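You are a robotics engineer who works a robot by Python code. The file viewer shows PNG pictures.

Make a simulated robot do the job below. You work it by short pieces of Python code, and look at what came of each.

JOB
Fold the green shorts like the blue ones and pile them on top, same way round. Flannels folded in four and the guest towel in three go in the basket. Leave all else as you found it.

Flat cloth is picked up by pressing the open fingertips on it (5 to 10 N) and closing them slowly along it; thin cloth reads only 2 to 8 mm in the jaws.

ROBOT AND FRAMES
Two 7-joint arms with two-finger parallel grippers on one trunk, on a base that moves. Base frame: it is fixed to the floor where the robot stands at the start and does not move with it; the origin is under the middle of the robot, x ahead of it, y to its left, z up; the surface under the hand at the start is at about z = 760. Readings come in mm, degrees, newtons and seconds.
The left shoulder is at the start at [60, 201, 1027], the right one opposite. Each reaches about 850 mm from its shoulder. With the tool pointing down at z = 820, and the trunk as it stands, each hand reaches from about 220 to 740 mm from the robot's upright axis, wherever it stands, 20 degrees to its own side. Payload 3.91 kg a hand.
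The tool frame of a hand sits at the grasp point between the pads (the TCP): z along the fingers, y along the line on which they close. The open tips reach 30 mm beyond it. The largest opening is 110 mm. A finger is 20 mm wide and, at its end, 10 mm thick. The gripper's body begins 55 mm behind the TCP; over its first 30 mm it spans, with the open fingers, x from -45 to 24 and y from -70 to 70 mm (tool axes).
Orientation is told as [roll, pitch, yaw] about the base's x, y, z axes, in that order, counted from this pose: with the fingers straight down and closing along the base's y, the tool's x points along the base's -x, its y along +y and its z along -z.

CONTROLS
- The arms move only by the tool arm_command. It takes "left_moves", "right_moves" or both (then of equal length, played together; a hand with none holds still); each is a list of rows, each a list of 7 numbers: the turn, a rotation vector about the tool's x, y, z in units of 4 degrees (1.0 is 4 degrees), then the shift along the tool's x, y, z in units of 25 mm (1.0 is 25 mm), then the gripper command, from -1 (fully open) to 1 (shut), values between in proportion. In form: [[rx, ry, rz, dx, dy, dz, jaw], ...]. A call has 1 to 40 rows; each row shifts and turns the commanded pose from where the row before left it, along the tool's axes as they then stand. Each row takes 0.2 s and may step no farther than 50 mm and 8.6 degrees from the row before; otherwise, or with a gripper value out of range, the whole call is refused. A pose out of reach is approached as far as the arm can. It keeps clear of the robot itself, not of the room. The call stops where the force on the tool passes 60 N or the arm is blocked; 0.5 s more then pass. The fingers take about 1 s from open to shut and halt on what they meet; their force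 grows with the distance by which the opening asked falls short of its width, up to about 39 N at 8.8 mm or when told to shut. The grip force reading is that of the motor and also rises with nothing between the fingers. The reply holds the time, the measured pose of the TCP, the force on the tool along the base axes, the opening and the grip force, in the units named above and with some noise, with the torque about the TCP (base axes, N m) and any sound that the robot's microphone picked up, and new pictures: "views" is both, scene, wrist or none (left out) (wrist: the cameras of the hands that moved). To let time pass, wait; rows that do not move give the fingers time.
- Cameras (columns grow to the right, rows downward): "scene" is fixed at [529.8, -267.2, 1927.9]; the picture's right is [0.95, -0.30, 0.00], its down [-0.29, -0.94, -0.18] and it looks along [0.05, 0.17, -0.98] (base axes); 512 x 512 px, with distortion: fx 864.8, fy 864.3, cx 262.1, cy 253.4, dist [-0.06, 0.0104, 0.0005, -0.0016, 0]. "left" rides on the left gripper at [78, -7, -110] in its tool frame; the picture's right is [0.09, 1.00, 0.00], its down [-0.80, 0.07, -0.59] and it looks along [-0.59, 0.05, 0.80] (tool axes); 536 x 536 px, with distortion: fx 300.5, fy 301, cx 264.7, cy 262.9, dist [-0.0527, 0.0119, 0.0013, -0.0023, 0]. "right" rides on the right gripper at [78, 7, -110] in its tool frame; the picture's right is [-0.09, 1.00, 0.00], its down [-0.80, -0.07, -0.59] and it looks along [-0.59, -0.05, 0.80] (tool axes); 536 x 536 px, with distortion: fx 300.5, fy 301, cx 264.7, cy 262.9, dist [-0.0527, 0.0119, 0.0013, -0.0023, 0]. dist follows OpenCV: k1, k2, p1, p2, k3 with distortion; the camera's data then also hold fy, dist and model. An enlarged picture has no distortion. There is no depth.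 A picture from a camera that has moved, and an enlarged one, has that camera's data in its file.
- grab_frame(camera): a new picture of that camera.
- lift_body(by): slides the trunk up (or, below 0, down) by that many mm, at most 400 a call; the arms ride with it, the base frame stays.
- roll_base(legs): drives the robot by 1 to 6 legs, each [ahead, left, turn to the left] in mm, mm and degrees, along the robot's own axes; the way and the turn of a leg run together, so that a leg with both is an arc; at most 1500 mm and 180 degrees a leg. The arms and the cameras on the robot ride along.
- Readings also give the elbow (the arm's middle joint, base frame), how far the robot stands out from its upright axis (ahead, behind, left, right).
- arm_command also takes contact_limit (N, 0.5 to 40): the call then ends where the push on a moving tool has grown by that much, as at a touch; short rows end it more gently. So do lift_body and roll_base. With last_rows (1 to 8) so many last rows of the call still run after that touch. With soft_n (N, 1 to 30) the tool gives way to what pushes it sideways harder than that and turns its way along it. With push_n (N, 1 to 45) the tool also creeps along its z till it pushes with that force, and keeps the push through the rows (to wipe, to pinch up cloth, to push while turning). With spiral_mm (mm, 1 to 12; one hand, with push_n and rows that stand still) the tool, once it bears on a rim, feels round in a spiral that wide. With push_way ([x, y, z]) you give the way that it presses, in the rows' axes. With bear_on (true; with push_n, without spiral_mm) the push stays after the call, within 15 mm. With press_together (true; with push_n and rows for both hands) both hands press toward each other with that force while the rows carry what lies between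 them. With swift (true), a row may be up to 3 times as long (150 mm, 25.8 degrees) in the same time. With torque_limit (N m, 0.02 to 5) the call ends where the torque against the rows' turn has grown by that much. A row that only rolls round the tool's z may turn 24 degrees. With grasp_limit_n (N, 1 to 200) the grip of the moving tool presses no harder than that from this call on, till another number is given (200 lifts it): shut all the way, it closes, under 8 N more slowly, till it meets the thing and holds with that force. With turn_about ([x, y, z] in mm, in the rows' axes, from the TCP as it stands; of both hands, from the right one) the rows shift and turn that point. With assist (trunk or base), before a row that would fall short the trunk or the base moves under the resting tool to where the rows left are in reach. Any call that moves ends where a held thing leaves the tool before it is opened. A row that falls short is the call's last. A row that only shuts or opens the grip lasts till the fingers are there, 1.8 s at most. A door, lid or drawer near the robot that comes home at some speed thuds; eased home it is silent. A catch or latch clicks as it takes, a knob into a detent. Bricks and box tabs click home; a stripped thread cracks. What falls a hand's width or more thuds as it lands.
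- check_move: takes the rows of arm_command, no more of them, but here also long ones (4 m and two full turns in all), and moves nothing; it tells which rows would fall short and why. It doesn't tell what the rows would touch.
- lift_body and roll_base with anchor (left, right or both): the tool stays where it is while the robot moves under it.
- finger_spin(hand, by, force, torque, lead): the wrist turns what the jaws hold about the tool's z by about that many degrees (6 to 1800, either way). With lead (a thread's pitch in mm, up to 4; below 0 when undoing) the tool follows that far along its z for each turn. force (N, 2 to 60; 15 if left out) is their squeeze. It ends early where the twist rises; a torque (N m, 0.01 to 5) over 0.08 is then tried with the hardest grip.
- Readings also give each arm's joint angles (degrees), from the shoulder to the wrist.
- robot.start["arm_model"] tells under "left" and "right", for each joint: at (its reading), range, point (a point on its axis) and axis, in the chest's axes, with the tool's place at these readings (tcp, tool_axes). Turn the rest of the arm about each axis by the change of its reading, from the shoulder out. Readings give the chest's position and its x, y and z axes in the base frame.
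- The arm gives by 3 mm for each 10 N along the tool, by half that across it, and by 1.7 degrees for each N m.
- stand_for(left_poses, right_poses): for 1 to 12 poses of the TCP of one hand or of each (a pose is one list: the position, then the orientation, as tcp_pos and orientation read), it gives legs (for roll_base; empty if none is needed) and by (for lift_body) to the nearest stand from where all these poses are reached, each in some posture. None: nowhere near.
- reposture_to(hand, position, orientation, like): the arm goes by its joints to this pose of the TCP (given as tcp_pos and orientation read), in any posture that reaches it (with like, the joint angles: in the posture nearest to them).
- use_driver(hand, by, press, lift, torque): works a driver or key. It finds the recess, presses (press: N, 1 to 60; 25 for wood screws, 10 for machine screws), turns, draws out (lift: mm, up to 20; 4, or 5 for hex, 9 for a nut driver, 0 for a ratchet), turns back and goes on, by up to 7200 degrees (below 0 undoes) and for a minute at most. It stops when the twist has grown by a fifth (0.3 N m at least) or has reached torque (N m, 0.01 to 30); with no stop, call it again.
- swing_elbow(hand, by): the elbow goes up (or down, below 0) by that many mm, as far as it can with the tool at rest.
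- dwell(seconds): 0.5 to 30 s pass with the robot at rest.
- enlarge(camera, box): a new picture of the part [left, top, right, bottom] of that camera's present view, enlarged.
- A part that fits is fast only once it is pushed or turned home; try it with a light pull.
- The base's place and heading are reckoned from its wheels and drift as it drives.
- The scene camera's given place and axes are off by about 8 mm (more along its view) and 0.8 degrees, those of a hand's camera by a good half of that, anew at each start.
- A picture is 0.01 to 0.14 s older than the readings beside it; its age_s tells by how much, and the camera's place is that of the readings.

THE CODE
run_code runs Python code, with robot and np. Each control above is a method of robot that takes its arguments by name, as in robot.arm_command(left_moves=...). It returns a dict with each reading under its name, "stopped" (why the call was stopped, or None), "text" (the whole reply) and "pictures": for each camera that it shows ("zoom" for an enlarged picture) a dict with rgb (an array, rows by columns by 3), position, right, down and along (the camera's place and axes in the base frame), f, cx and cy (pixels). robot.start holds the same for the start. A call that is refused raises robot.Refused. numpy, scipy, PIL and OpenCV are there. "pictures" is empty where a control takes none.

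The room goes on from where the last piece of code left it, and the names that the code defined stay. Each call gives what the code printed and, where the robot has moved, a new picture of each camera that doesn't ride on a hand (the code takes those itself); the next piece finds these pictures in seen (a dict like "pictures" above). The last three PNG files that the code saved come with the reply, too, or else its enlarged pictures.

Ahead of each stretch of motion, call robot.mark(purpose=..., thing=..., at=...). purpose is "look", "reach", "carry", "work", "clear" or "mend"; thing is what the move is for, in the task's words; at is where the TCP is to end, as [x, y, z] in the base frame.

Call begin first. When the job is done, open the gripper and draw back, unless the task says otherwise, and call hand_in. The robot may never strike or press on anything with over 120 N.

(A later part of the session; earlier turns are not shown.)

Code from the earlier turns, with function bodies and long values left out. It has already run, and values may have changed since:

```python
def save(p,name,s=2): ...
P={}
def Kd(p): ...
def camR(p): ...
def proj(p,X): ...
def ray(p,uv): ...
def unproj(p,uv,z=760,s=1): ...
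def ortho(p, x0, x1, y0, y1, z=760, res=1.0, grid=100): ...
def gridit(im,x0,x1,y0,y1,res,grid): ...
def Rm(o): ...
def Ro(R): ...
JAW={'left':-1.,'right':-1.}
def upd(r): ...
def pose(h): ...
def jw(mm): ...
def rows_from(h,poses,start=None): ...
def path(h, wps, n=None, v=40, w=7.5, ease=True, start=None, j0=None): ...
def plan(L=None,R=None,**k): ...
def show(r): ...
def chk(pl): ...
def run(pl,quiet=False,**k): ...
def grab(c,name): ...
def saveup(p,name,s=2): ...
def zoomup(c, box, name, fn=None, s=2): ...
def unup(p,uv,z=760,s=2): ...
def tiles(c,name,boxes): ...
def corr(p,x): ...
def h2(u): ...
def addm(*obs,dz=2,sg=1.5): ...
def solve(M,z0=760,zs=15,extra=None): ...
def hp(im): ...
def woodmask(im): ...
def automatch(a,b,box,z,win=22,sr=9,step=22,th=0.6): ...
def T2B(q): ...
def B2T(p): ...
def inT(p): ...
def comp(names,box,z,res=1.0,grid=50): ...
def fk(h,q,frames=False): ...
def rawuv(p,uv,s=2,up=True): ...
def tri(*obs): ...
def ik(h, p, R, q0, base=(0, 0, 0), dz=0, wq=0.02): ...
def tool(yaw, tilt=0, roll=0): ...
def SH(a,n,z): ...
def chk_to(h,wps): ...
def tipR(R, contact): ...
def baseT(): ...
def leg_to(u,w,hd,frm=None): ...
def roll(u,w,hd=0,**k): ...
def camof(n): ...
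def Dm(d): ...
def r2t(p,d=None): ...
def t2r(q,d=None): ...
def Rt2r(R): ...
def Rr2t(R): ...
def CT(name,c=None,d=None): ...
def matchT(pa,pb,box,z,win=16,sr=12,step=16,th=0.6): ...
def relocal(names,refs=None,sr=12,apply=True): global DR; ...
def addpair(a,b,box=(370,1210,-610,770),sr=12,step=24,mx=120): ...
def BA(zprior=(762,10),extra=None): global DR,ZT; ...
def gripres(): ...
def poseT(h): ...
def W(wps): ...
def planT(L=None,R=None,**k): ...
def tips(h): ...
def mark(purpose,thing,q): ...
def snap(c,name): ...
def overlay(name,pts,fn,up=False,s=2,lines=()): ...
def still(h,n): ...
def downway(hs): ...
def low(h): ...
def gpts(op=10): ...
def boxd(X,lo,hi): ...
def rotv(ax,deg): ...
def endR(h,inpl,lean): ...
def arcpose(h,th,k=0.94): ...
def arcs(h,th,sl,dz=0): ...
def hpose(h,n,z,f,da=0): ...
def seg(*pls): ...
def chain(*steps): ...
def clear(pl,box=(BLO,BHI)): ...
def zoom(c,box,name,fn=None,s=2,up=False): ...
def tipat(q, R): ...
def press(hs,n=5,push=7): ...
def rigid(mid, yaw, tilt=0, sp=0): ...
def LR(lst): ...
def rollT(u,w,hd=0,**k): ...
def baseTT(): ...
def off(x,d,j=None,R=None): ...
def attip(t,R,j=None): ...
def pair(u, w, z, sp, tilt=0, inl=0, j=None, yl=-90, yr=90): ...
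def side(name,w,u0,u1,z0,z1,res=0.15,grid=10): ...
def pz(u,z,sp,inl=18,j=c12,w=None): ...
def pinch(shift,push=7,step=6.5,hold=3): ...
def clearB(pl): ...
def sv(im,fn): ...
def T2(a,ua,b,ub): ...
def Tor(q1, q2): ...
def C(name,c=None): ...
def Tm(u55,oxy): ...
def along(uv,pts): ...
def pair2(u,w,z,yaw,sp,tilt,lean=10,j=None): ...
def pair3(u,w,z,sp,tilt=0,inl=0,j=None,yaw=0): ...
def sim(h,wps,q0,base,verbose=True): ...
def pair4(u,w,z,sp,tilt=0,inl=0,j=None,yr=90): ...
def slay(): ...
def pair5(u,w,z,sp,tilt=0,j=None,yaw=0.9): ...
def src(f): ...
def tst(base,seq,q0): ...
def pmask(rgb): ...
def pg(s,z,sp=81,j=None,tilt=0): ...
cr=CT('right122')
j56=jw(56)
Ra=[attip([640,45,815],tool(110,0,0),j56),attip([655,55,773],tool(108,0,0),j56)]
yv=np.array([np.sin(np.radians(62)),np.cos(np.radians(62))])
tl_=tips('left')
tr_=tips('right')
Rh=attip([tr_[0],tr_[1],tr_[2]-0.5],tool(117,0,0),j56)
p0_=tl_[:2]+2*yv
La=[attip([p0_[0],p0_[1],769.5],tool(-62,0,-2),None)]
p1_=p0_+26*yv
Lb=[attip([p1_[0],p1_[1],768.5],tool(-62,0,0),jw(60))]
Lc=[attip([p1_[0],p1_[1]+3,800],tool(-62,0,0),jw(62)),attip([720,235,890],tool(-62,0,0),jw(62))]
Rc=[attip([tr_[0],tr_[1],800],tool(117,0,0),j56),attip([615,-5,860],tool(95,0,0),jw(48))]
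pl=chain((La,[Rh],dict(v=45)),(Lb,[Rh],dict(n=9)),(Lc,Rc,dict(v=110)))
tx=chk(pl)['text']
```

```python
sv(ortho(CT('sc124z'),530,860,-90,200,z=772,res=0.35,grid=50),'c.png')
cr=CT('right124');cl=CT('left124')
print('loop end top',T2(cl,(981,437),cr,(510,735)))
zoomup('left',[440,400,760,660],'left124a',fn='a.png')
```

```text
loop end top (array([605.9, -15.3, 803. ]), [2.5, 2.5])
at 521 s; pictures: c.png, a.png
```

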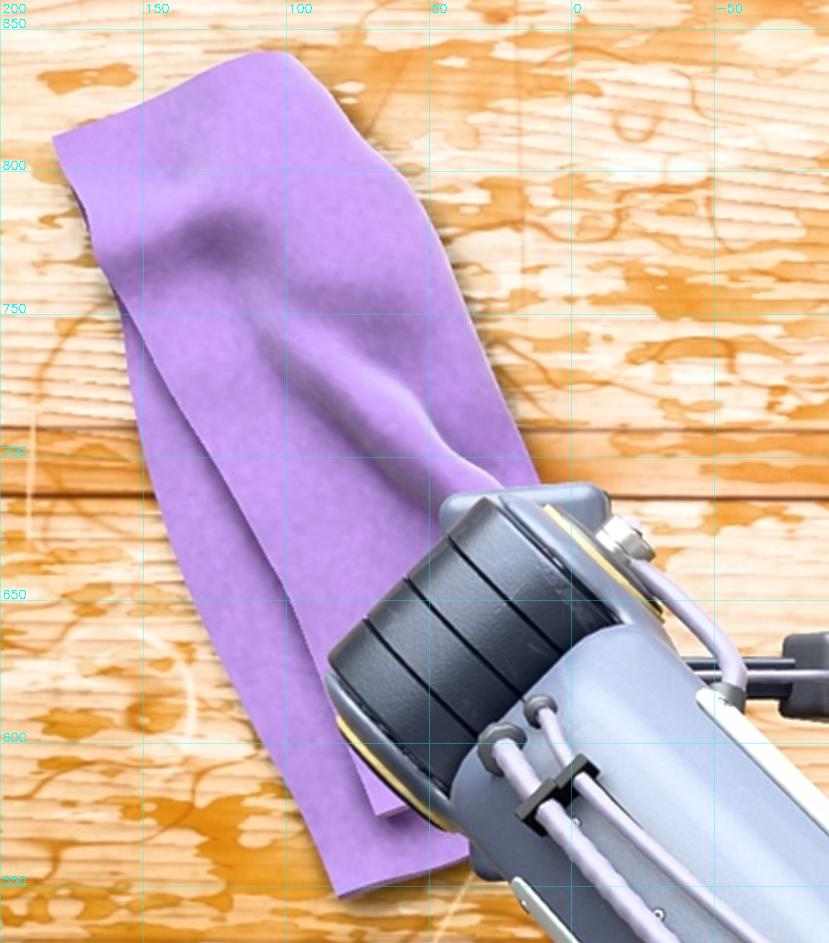

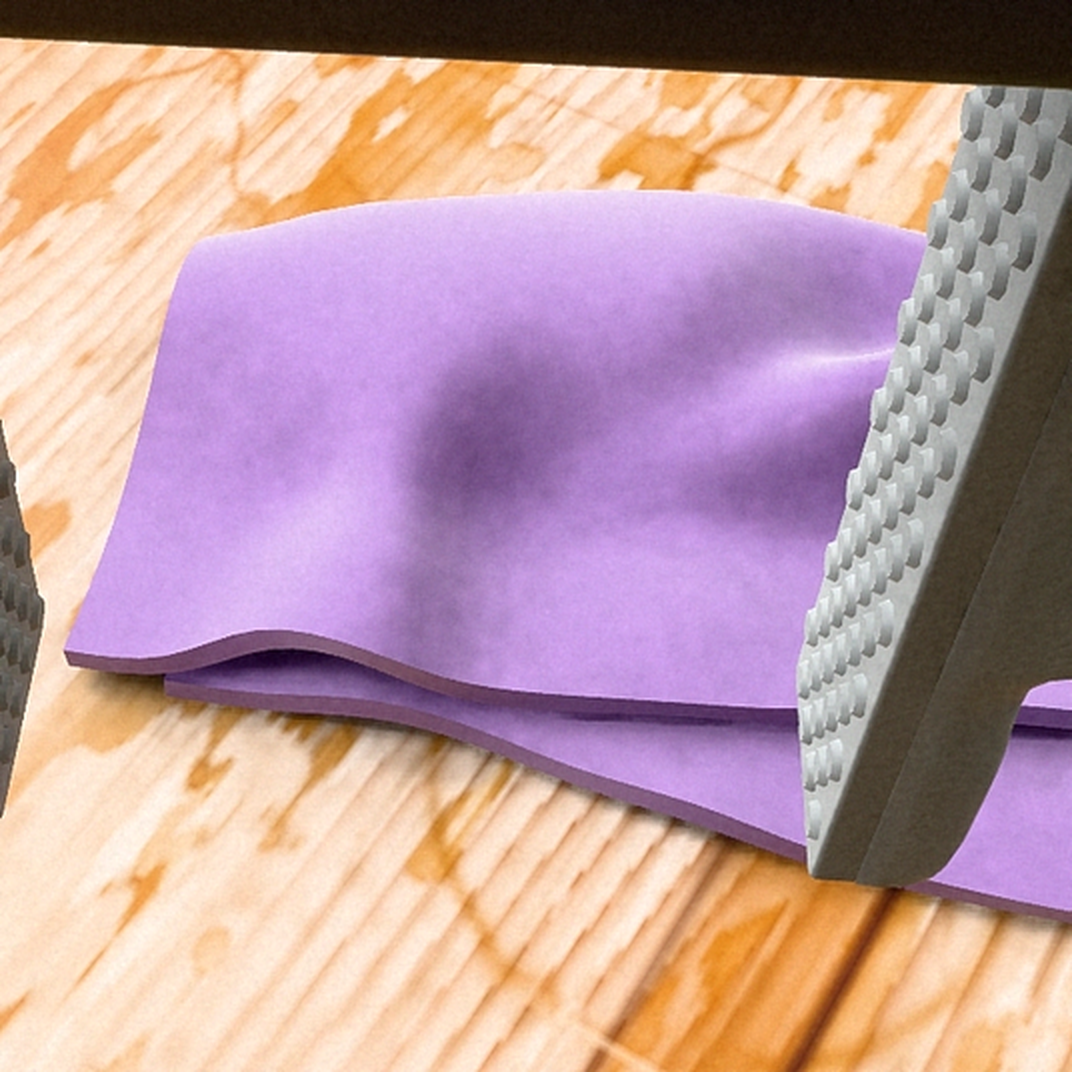

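```python
Rr_=tool(50,0,0)
pl=planT(R=[attip([700,55,825],tool(60,0,0),j56),attip([725,77,800],Rr_,j56),attip([726,78,772],Rr_,j56)],v=110)
tx=chk(pl)['text']; clearB(pl); print(tx[:300])
mark('mend','purple flannel',[726,78,772])
r=run(pl)
pl=planT(R=[attip([726,78,772],Rr_,1.0)],v=100)
rows_=[[0,0,0,0,0,0,jw(o_)] for o_ in (46,37,28,19,10)]+[[0,0,0,0,0,0,1.0]]*3
r=robot.arm_command(right_moves=rows_); JAW['right']=1.0; upd(r); show(r)
snap('right','right125'); saveup(P['right125'],'r125.png',2)
```

```text
every row is in reach
right 7 rows {'near': 263, 'far': 189, 'left': 172, 'right': 497} min z 774.0
every row is in reach
t 522.8 stopped: None
  left [761.2, -5.1, 920.2] [-0.1, -0.1, -80.4] F [0.2, 0.6, -0.1] open 60.4 gf 0.1 J [-10.0, 43.8, -18.0, 75.0, -8.6, 61.7, -60.7] el [499.0, 89.0, 1270.0]
  right [717.2, -156.4, 801.2] [-0.3, 0.3, 31.6] F [0.8, -0.1, 1.1] open 54.7 gf 0.0 J [-28.8, 77.7, -4.4, 50.6, -15.7, 62.3, -14.2] el [451.0, -236.0, 1150.0]
  base [142.9, -52.8, -18.5] trunk [-471.0, 119.0] out [630.0, 290.0, 330.0, 300.0]
t 526.2 stopped: None
  left [761.4, -5.1, 920.0] [-0.1, -0.1, -80.4] F [0.5, 0.7, -0.1] open 60.4 gf 0.0 J [-10.0, 43.8, -18.0, 74.9, -8.6, 61.7, -60.7] el [500.0, 89.0, 1270.0]
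  right [716.9, -156.3, 801.2] [0.2, 0.3, 31.1] F [0.5, -0.5, 0.5] open 4.9 gf 30.8 J [-28.6, 77.7, -4.2, 50.4, -15.4, 62.5, -14.0] el [451.0, -237.0, 1149.0]
  base [142.9, -52.8, -18.5] trunk [-471.0, 119.0] out [630.0, 290.0, 330.0, 300.0]
at 526 s; pictures: scene, r125.png
```

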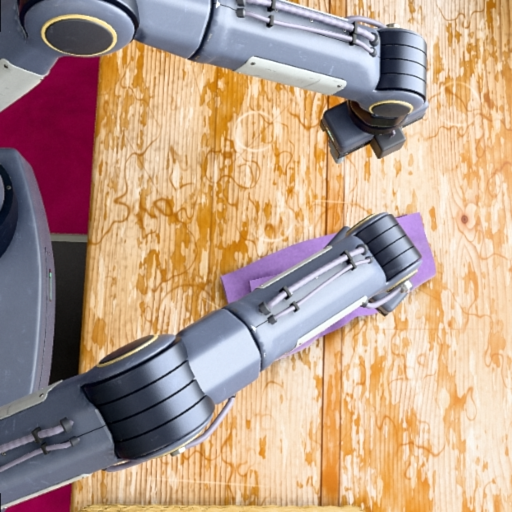

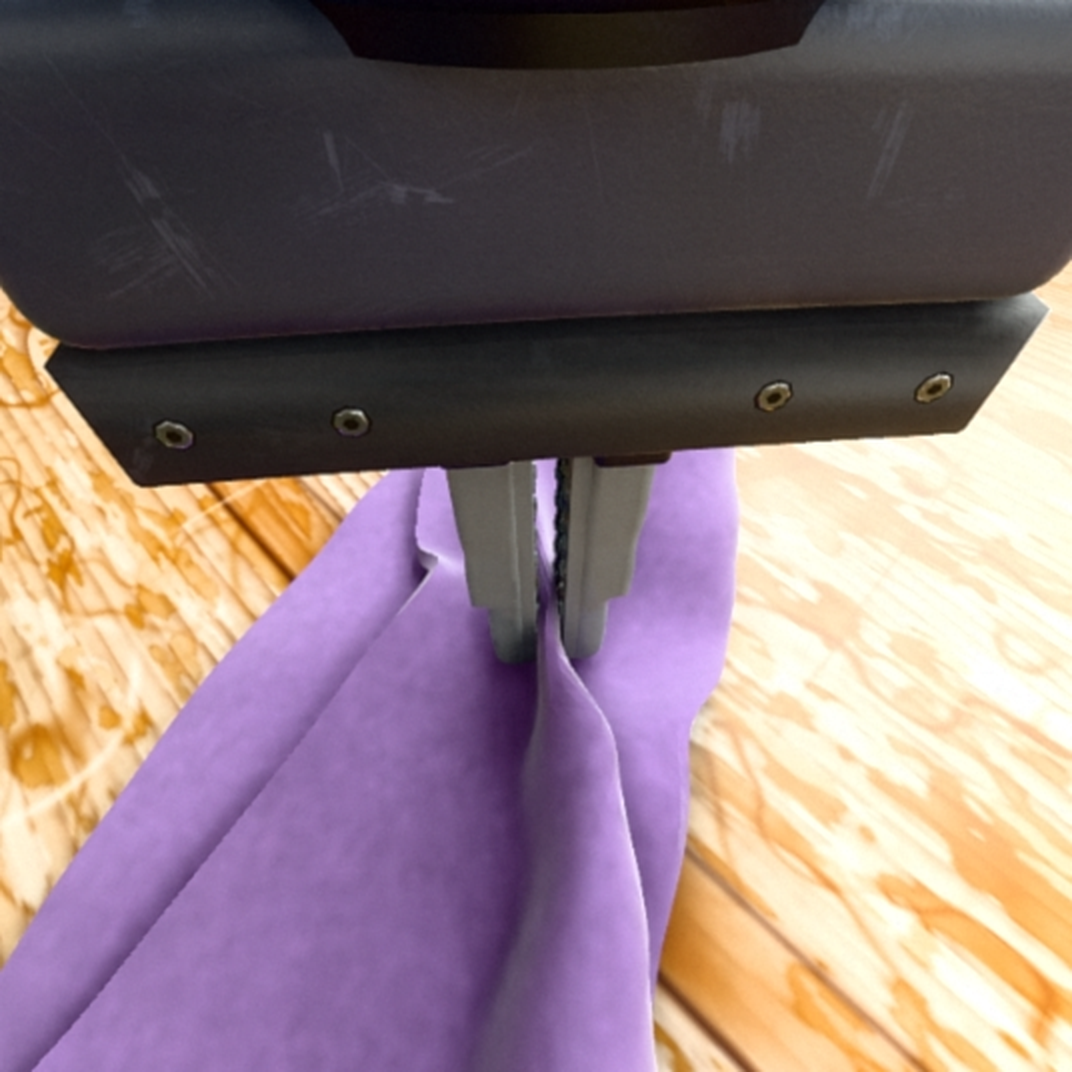

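```python
pl=planT(R=[attip([730,62,812],Rr_,None),attip([746,10,825],tool(45,0,0),None),attip([762,-42,800],tool(40,0,0),None)],v=80)
tx=chk(pl)['text']; clearB(pl)
mark('mend','purple flannel',[762,-42,800])
r=run(pl)
snap('left','left126'); saveup(P['left126'],'l126.png',2); snap('scene','sc126')
zoom('scene',[200,170,470,440],'sc126z',fn='c.png')
```

```text
every row is in reach
right 4 rows {'near': 298, 'far': 113, 'left': 110, 'right': 461} min z 802.0
t 527.5 stopped: None
  left [761.3, -5.3, 920.1] [-0.1, -0.1, -80.4] F [0.2, 0.3, 0.1] open 60.4 gf 0.0 J [-10.0, 43.8, -18.0, 75.0, -8.6, 61.7, -60.7] el [499.0, 89.0, 1270.0]
  right [712.8, -281.9, 830.1] [-0.4, 0.2, 21.9] F [0.9, -0.5, 0.1] open 4.9 gf 29.9 J [-19.2, 68.4, -6.9, 56.4, -15.1, 61.9, -16.4] el [436.0, -305.0, 1180.0]
  base [142.9, -52.8, -18.5] trunk [-471.0, 119.0] out [670.0, 290.0, 330.0, 290.0]
at 528 s; pictures: scene, l126.png, c.png
```

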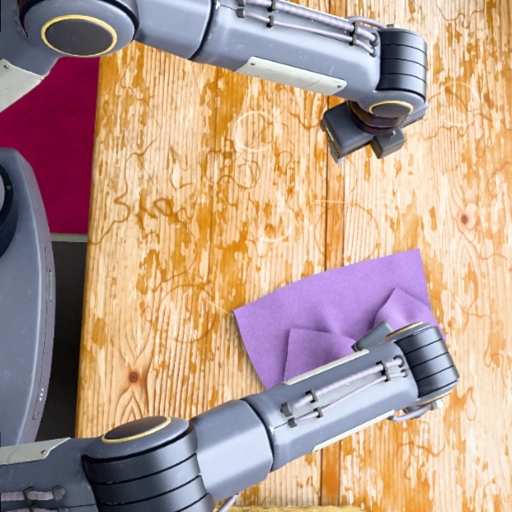

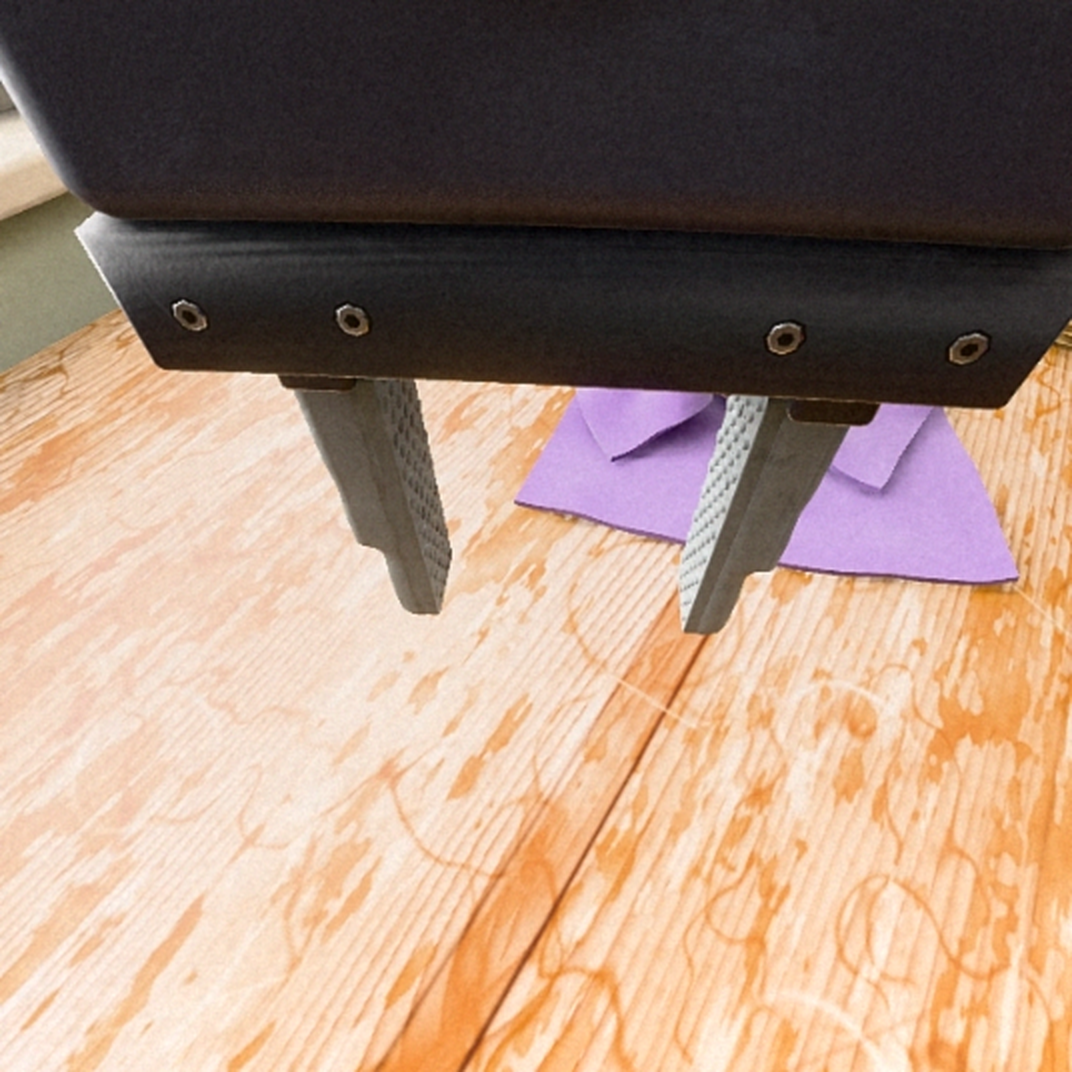

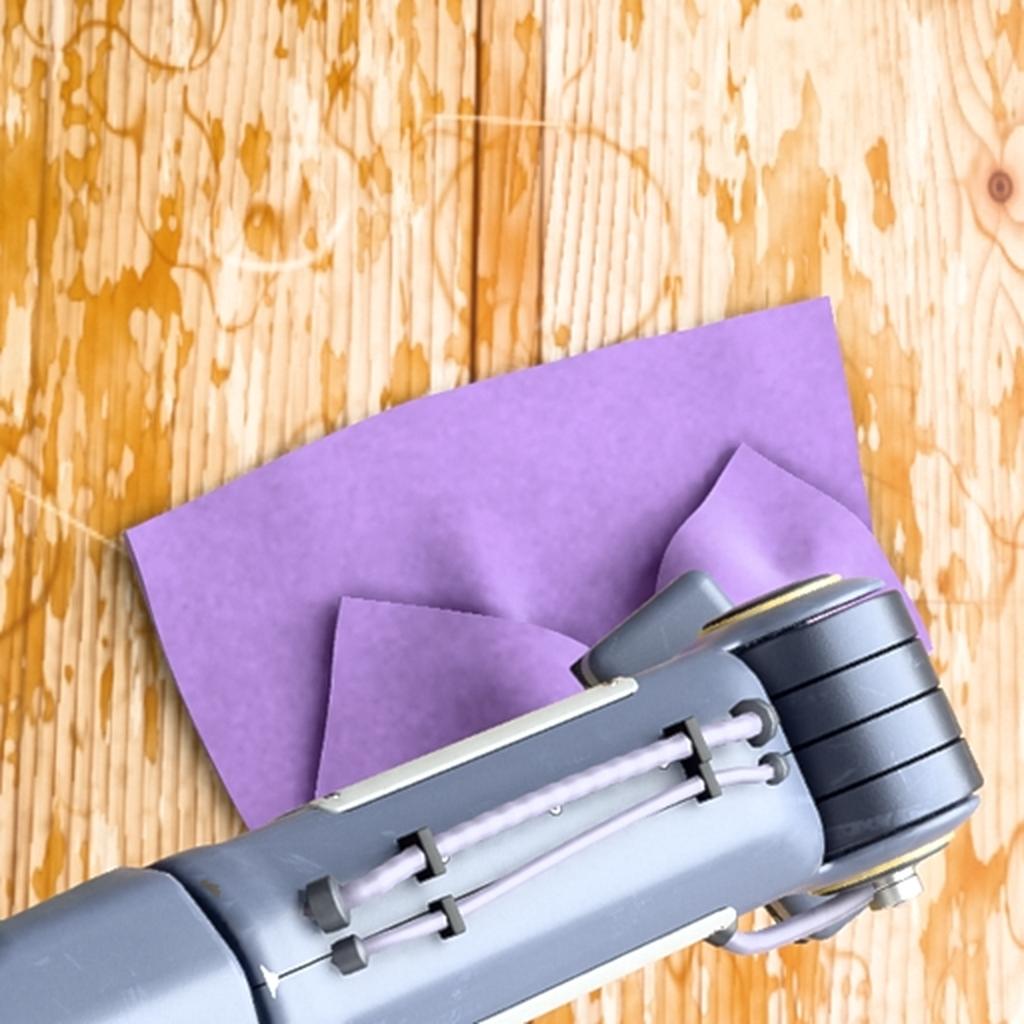

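```python
cz=CT('sc126z'); sc_=cz['rgb'].shape[0]/1024
def zp(uv,z=764): return unproj(cz,(np.array([uv],float)+0.5)*sc_-0.5,z)[0][:2]
c3=zp((126,532)); c3b=zp((300,446)); c2=zp((828,297)); c2b=zp((640,338))
print(c3,c3b,c2,c2b, unup(CT('left126'),(1018,578),764),unup(CT('left126'),(514,501),764))
d3=(c3b-c3)/np.linalg.norm(c3b-c3); d2=(c2b-c2)/np.linalg.norm(c2b-c2)
n3=np.array([d3[1],-d3[0]]); n2=np.array([-d2[1],d2[0]])
gR_=c3+48*d3+18*n3; gL_=c2+48*d2+18*n2
yR_=np.degrees(np.arctan2(d3[1],d3[0]))+90; yL_=np.degrees(np.arctan2(-d2[1],-d2[0]))-90
print(gR_,yR_,gL_,yL_,np.linalg.norm(gR_-gL_))
j58=jw(58)
pL0=attip(tips('left'),tool(-62,0,0),jw(62))
Ro_=[attip([762,-42,796],tool(40,0,0),jw(30))]
Ra=[attip([750,-40,850],tool(48,0,0),jw(45)),attip([640,0,850],tool(90,0,0),j58),attip([*gR_,815],tool(yR_,0,0),j58)]
La=[attip([735,215,880],tool(-65,0,0),j58),attip([760,150,850],tool(-72,0,-2),j58),attip([*gL_,815],tool(yL_,0,-3),j58)]
pl=chain(([pL0],Ro_,dict(n=3)),(La,Ra,dict(v=130)))
tx=chk(pl)['text']; clearB(pl); print(tx[:300])
if 'every row' in tx:
    mark('reach','purple flannel',[*gR_,815])
    r=run(pl)
snap('left','left127'); saveup(P['left127'],'l127.png',2); snap('right','right127'); saveup(P['right127'],'r127.png',2)
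```

```text
[564.5  37. ] [625.7  69.6] [815.2 129.1] [747.3 112.2] [[560.7  31.4 764. ]] [[813.  130.6 764. ]]
[615.4  43.7] 118.01661592466711 [773. 100.] -75.99003717913594 167.38177416693492
every row is in reach
left 14 rows {'near': 423, 'far': 258, 'left': 258, 'right': 634} min z 815.0
right 14 rows {'near': 268, 'far': 110, 'left': 108, 'right': 460} min z 798.0
hands apart 50
every row is in reach
t 530.7 stopped: None
  left [769.5, -151.6, 844.6] [-3.1, 0.4, -94.5] F [0.3, 0.4, 0.2] open 57.3 gf 0.0 J [-14.5, 66.0, -11.6, 53.9, -9.0, 67.0, -62.1] el [542.0, 0.0, 1183.0]
  right [601.8, -154.4, 844.8] [-0.1, -0.3, 99.5] F [0.7, -0.1, 0.1] open 56.3 gf 0.0 J [-24.7, 57.4, 9.3, 86.4, -32.3, 51.8, -64.2] el [398.0, -298.0, 1239.0]
  base [142.9, -52.8, -18.5] trunk [-471.0, 119.0] out [690.0, 290.0, 290.0, 290.0]
at 531 s; pictures: scene, l127.png, r127.png
```

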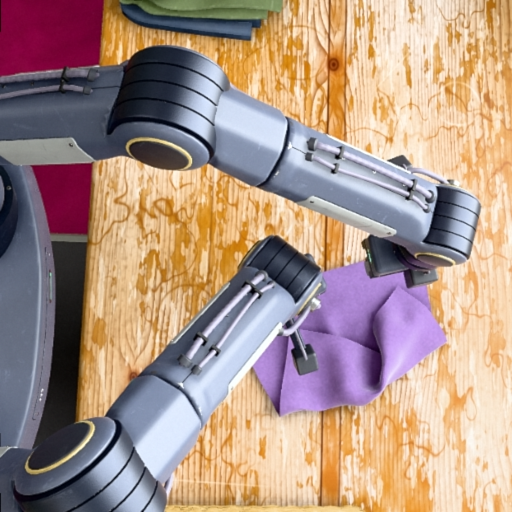

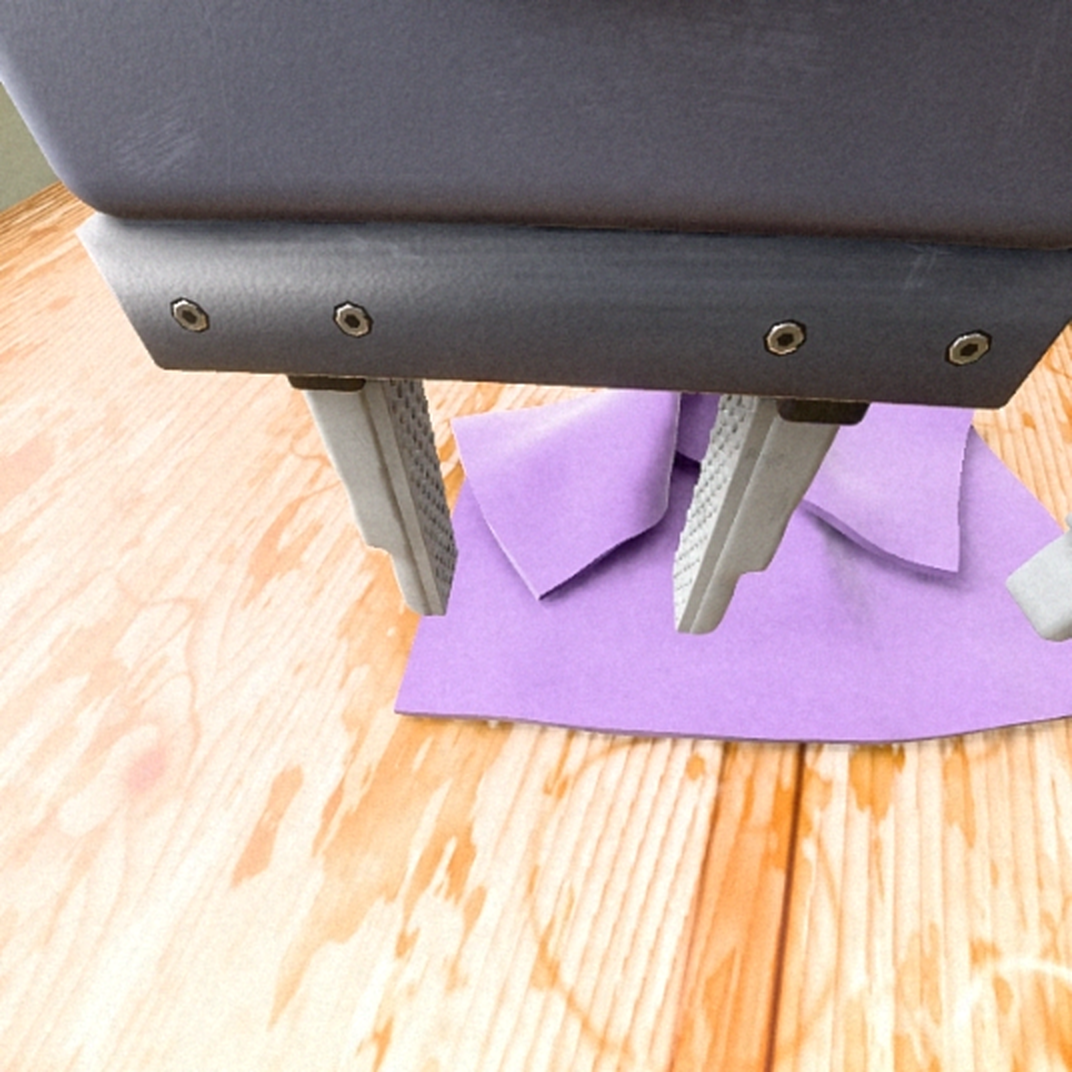

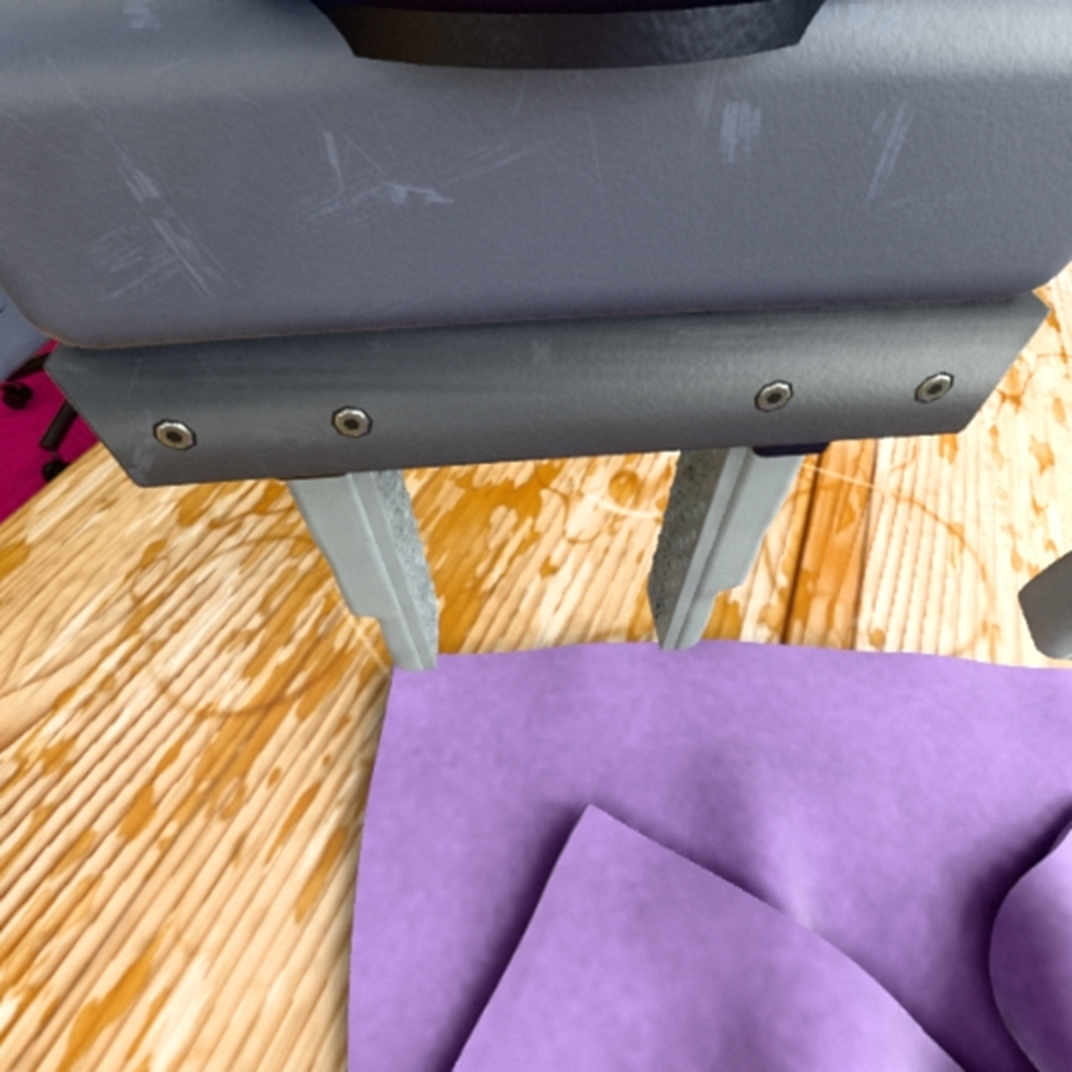

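```python
cl=CT('left127');cr=CT('right127')
c2=unup(cl,(395,711),764)[0][:2]; c2b=unup(cl,(640,733),764)[0][:2]
c3b=unup(cr,(620,642),764)[0][:2]; c3=unup(cr,(393,659),764)[0][:2]
d3=(c3b-c3)/np.linalg.norm(c3b-c3); d2=(c2b-c2)/np.linalg.norm(c2b-c2)
n3=np.array([d3[1],-d3[0]]); n2=np.array([-d2[1],d2[0]])
gR_=c3+45*d3+17*n3; gL_=c2+44*d2+17*n2
yR_=np.degrees(np.arctan2(d3[1],d3[0]))+90; yL_=np.degrees(np.arctan2(-d2[1],-d2[0]))-90
print(c2,c3,gR_,yR_,gL_,yL_,np.linalg.norm(gR_-gL_))
j54=jw(54)
pl=planT(L=[attip([*gL_,785],tool(yL_,0,-1.5),j54),attip([*gL_,768],tool(yL_,0,-1.5),j54)],R=[attip([*gR_,785],tool(yR_,0,0),j54),attip([*gR_,768],tool(yR_,0,0),j54)],v=70)
tx=chk(pl)['text']; clearB(pl)
mark('mend','purple flannel',[*gR_,764])
r=run(pl,quiet=True)
press(['left','right'],n=3,push=7.5)
pinch({'left':[*(17*d2),0],'right':[*(17*d3),0]},push=8,step=5)
snap('left','left128'); saveup(P['left128'],'l128.png',2); snap('right','right128'); saveup(P['right128'],'r128.png',2)
```

```text
[813.2 129.3] [561.9  37.9] [609.7  43.8] 117.70619604176206 [775.  101.6] -75.20948432594089 175.16704189917195
every row is in reach
left 1 rows {'near': 421, 'far': 254, 'left': 254, 'right': 632} min z 769.0
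right 1 rows {'near': 269, 'far': 179, 'left': 153, 'right': 522} min z 770.0
hands apart 62
t 532.6 stopped: None
  left [771.8, -149.2, 793.6] [-1.2, -0.1, -93.7] F [-1.5, 1.5, 8.9] open 54.1 gf 0.1 J [-12.7, 70.0, -11.8, 55.5, -9.5, 59.2, -61.2] el [552.0, -5.0, 1160.0]
  right [595.1, -152.7, 794.4] [-0.3, 0.1, 99.4] F [0.6, -2.1, 7.1] open 53.4 gf 0.1 J [-24.9, 62.8, 6.9, 87.7, -34.8, 45.0, -61.5] el [417.0, -287.0, 1216.0]
  base [142.9, -52.8, -18.5] trunk [-471.0, 119.0] out [690.0, 290.0, 290.0, 290.0]
{'left': (array([775.4, 102.3, 763.6]), np.float64(763.6)), 'right': (array([609.6,  43.3, 764.4]), np.float64(764.4))}
t 535.5 stopped: None
  left [756.3, -149.1, 793.5] [-1.0, -0.2, -93.4] F [0.6, -0.2, 7.6] open 7.7 gf 9.5 J [-14.0, 67.8, -12.0, 60.9, -9.8, 56.1, -59.7] el [546.0, -4.0, 1172.9]
  right [611.2, -150.0, 794.2] [-0.3, 0.3, 99.0] F [0.0, -1.2, 8.4] open 6.5 gf 6.1 J [-24.8, 64.6, 7.3, 83.4, -34.3, 47.4, -62.5] el [422.0, -284.0, 1207.0]
  base [142.9, -52.8, -18.5] trunk [-471.0, 119.0] out [670.0, 290.0, 290.0, 290.0]
{'left': (array([760.8,  97.5, 763.5]), np.float64(763.5)), 'right': (array([624.1,  50.9, 764.2]), np.float64(764.2))}
at 536 s; pictures: scene, l128.png, r128.png
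```

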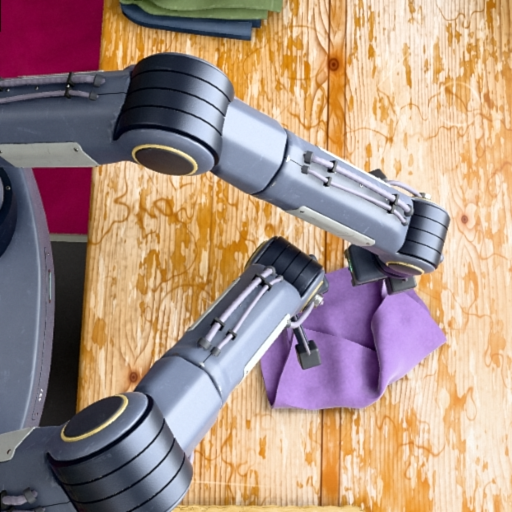

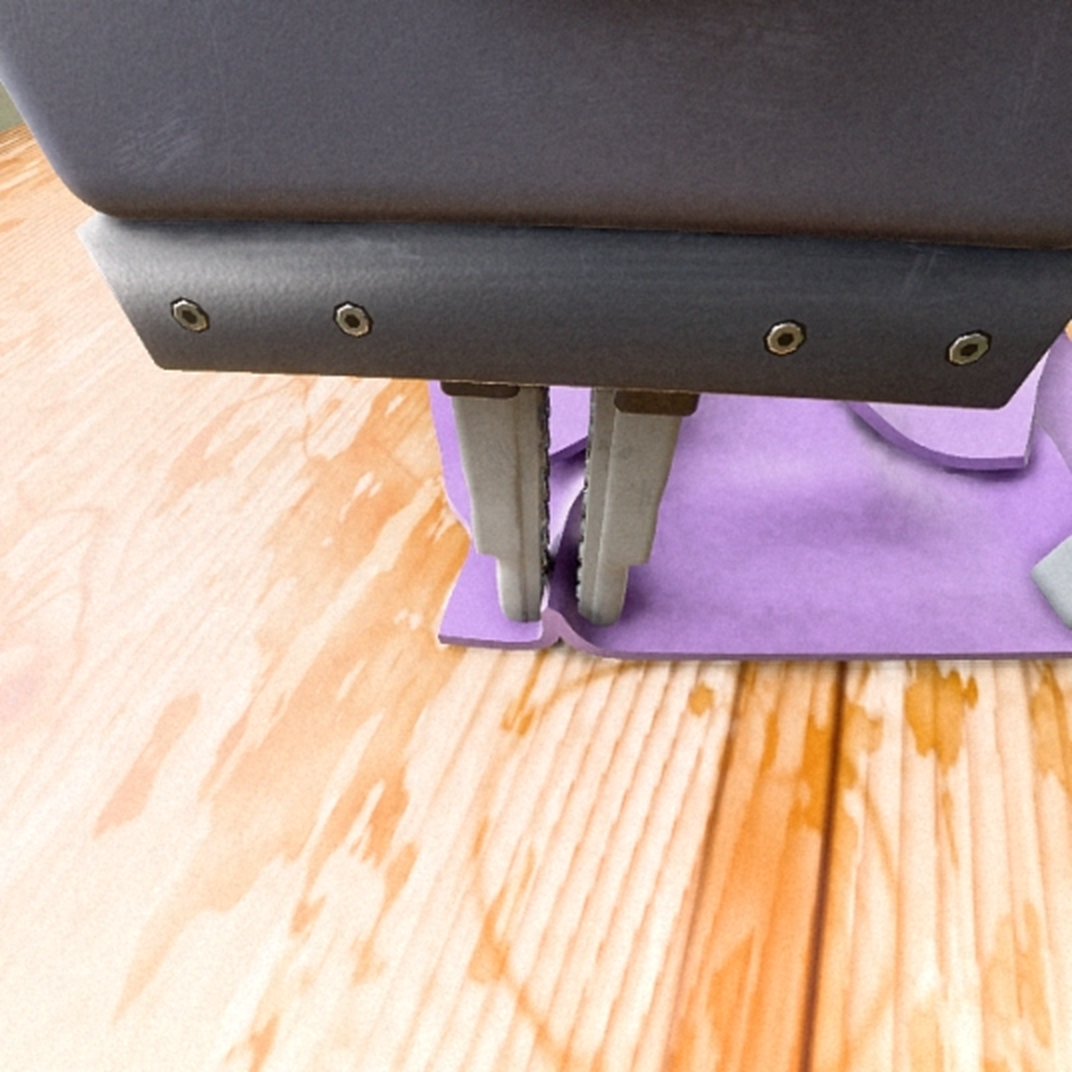

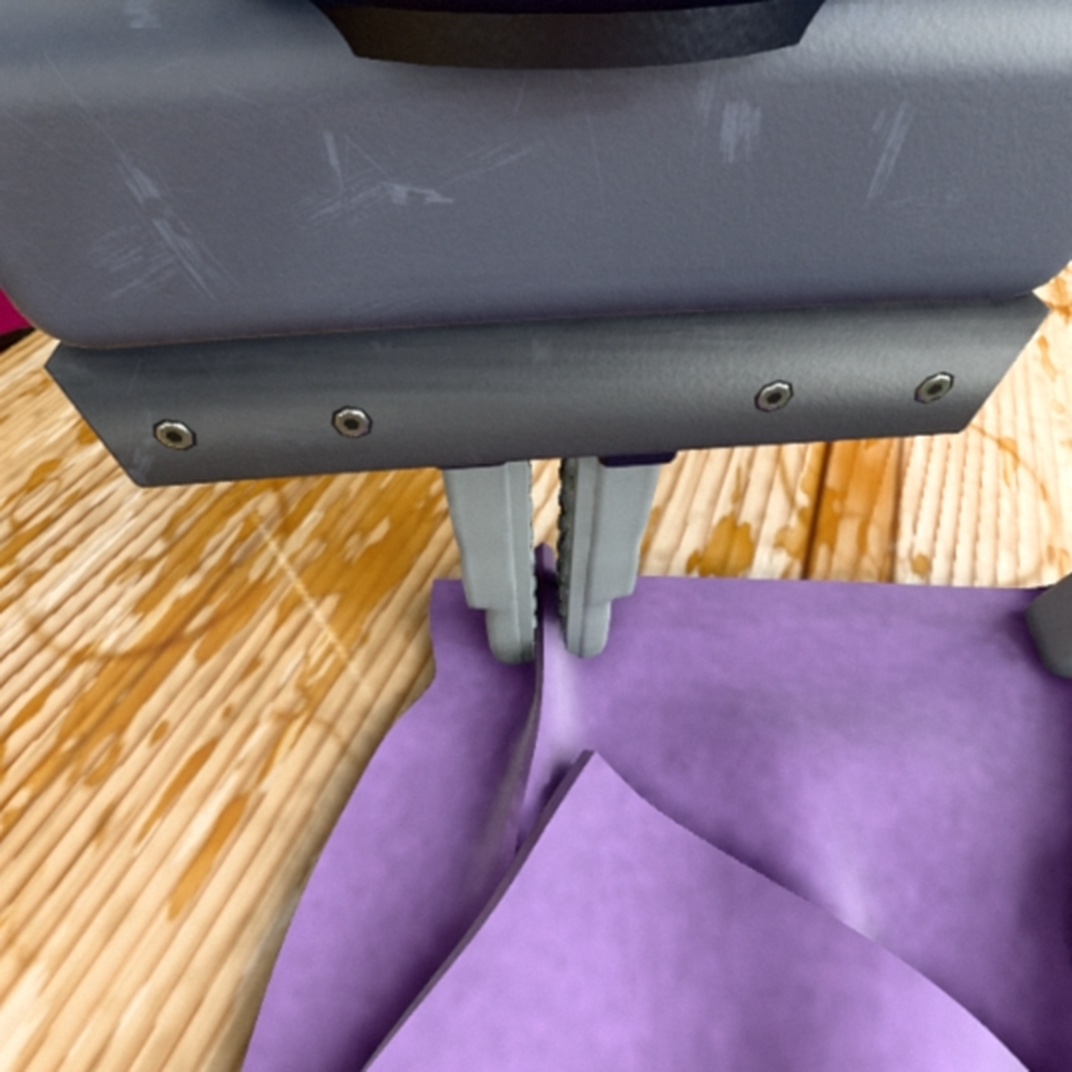

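```python
FL=np.diag([-1.,-1.,1.])
def pair6(u,w,z,yaw,sp,tilt,lean=10,j=None):
    p_=pair2(u,w,z,yaw,sp,tilt,lean,j); p_['right']=(p_['right'][0],p_['right'][1]@FL,p_['right'][2]); return p_
w_=[pair6(692,74,810,-71,145,0,5),pair6(695,55,930,-65,145,0,9),pair6(720,-30,1040,-54,145,10,10),pair6(745,-85,1065,-45,145,18,10)]
pl=planT(*LR(w_),v=110)
tx=chk(pl)['text']; clearB(pl); print(tx[:300])
if 'every row' in tx:
    mark('mend','purple flannel',[745,-85,1065])
    r=run(pl)
snap('left','left129'); saveup(P['left129'],'l129.png',2); snap('right','right129'); saveup(P['right129'],'r129.png',2)
```

```text
every row is in reach
left 18 rows {'near': 408, 'far': 250, 'left': 250, 'right': 585} min z 771.3
right 18 rows {'near': 279, 'far': 179, 'left': 158, 'right': 486} min z 766.8
hands apart 35
every row is in reach
t 540.3 stopped: None
  left [748.6, -273.2, 1089.8] [-10.4, -17.7, -63.5] F [-1.3, -0.8, -0.1] open 6.1 gf 4.7 J [-23.2, 60.5, -6.3, 25.8, 3.6, 89.1, -26.8] el [506.0, -16.0, 1223.0]
  right [610.8, -344.2, 1088.9] [-9.9, 17.7, 116.7] F [2.0, 0.5, -0.2] open 6.0 gf 4.5 J [-14.9, 25.5, 11.8, 83.7, -39.0, 67.6, -101.0] el [248.0, -373.0, 1326.1]
  base [142.9, -52.8, -18.5] trunk [-471.0, 119.0] out [700.0, 290.0, 290.0, 350.0]
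at 542 s; pictures: scene, l129.png, r129.png
```

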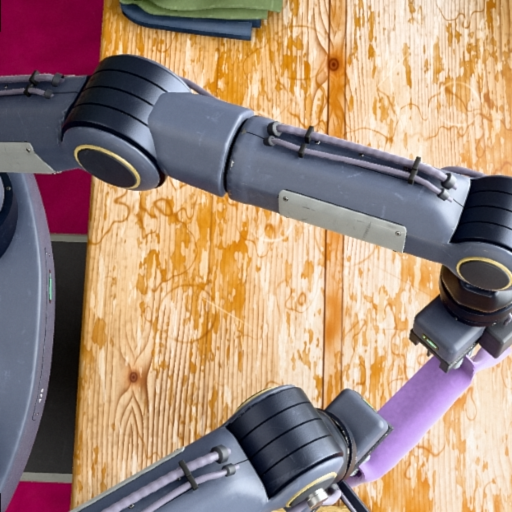

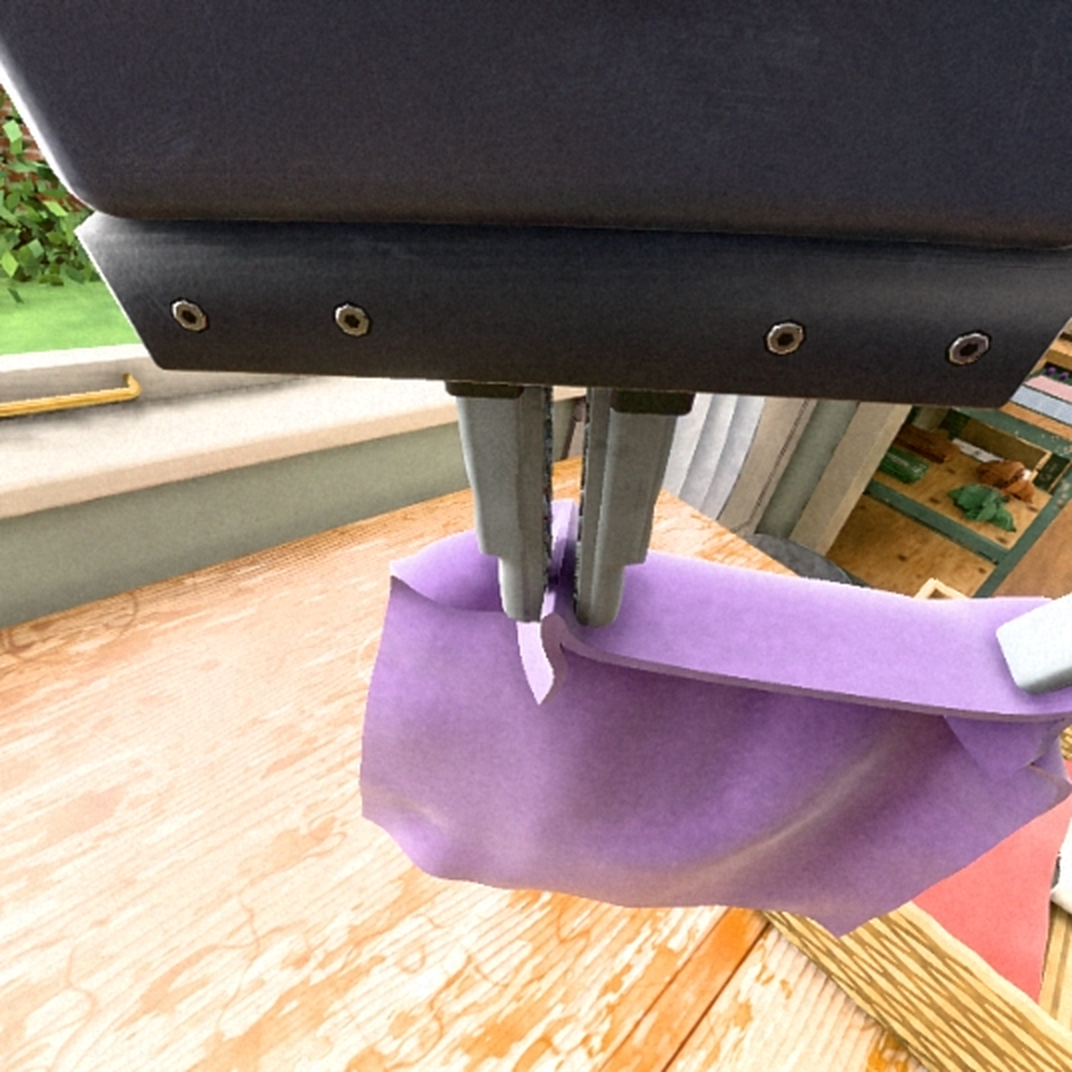

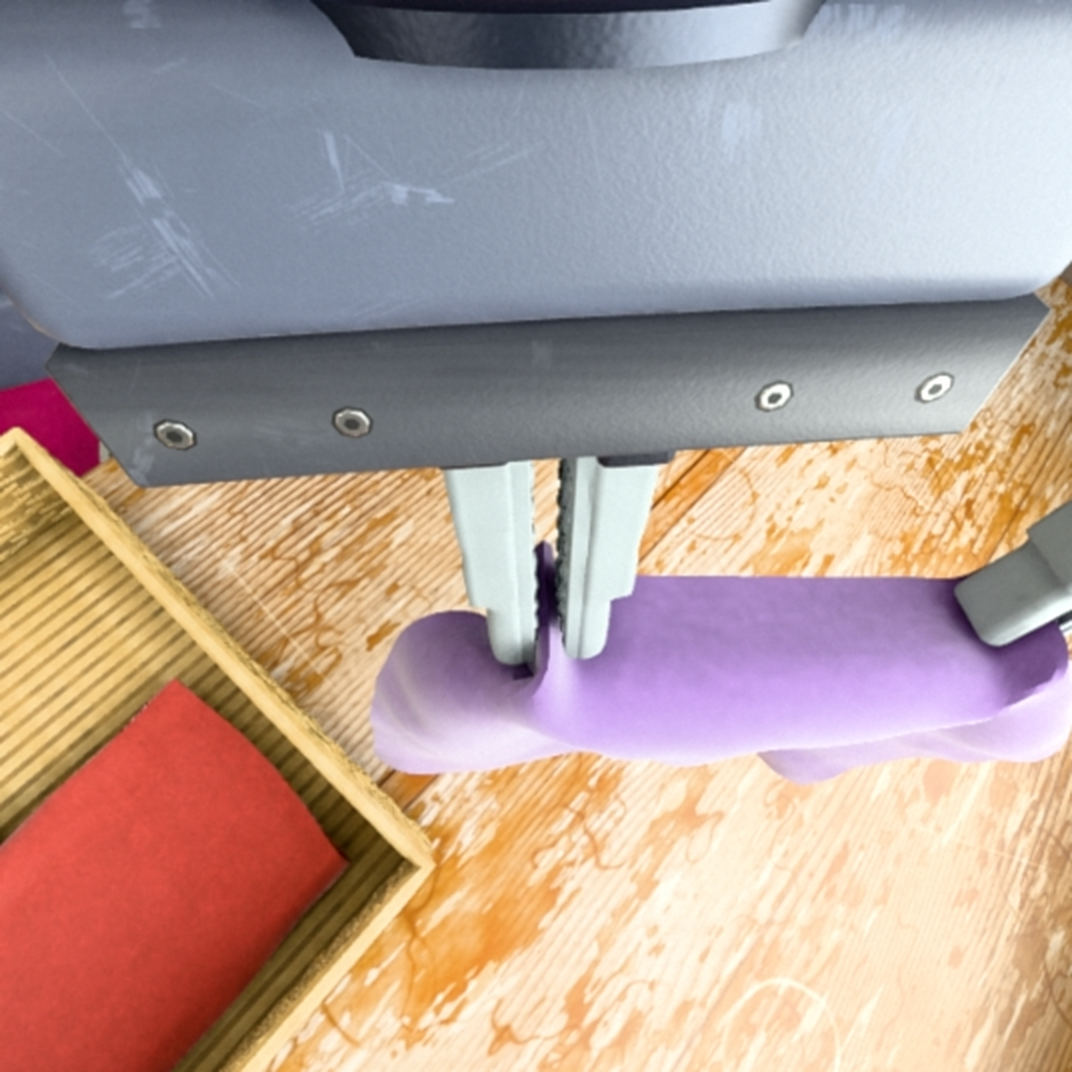

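```python
f_=np.array([0.7071,-0.7071]); M0=np.array([745.,-85.])
def ph(s,z,tilt,lean=10,sp=144,j=None): 
    m_=M0-s*f_; return pair6(m_[0],m_[1],z,-45,sp,tilt,lean,j)
w_=[ph(40,1025,20),ph(90,990,20),ph(200,885,18),ph(285,805,12,8),ph(312,786,6,5)]
pl=planT(*LR(w_),v=110)
tx=chk(pl)['text']; clearB(pl); print(tx[:300])
if 'every row' in tx:
    mark('mend','purple flannel',[*(M0-312*f_),786])
    r=run(pl)
snap('left','left130'); saveup(P['left130'],'l130.png',2); snap('right','right130'); saveup(P['right130'],'r130.png',2)
```

```text
every row is in reach
left 13 rows {'near': 377, 'far': 260, 'left': 261, 'right': 587} min z 786.1
right 13 rows {'near': 219, 'far': 204, 'left': 183, 'right': 487} min z 786.1
hands apart 49
every row is in reach
t 546.2 stopped: None
  left [608.7, -0.9, 814.4] [-5.2, -6.1, -63.3] F [-1.9, -0.5, 0.2] open 6.1 gf 4.6 J [-9.7, 38.8, -17.4, 113.0, -2.7, 27.9, -46.5] el [483.0, 107.0, 1286.0]
  right [474.4, -67.8, 815.5] [-5.0, 6.1, 116.9] F [2.7, 0.7, -0.3] open 6.0 gf 4.3 J [-39.9, 56.4, 12.4, 110.5, -54.4, 38.0, -38.9] el [376.0, -231.0, 1264.0]
  base [142.9, -52.8, -18.5] trunk [-471.0, 119.0] out [480.0, 290.0, 320.0, 300.0]
at 546 s; pictures: scene, l130.png, r130.png
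```

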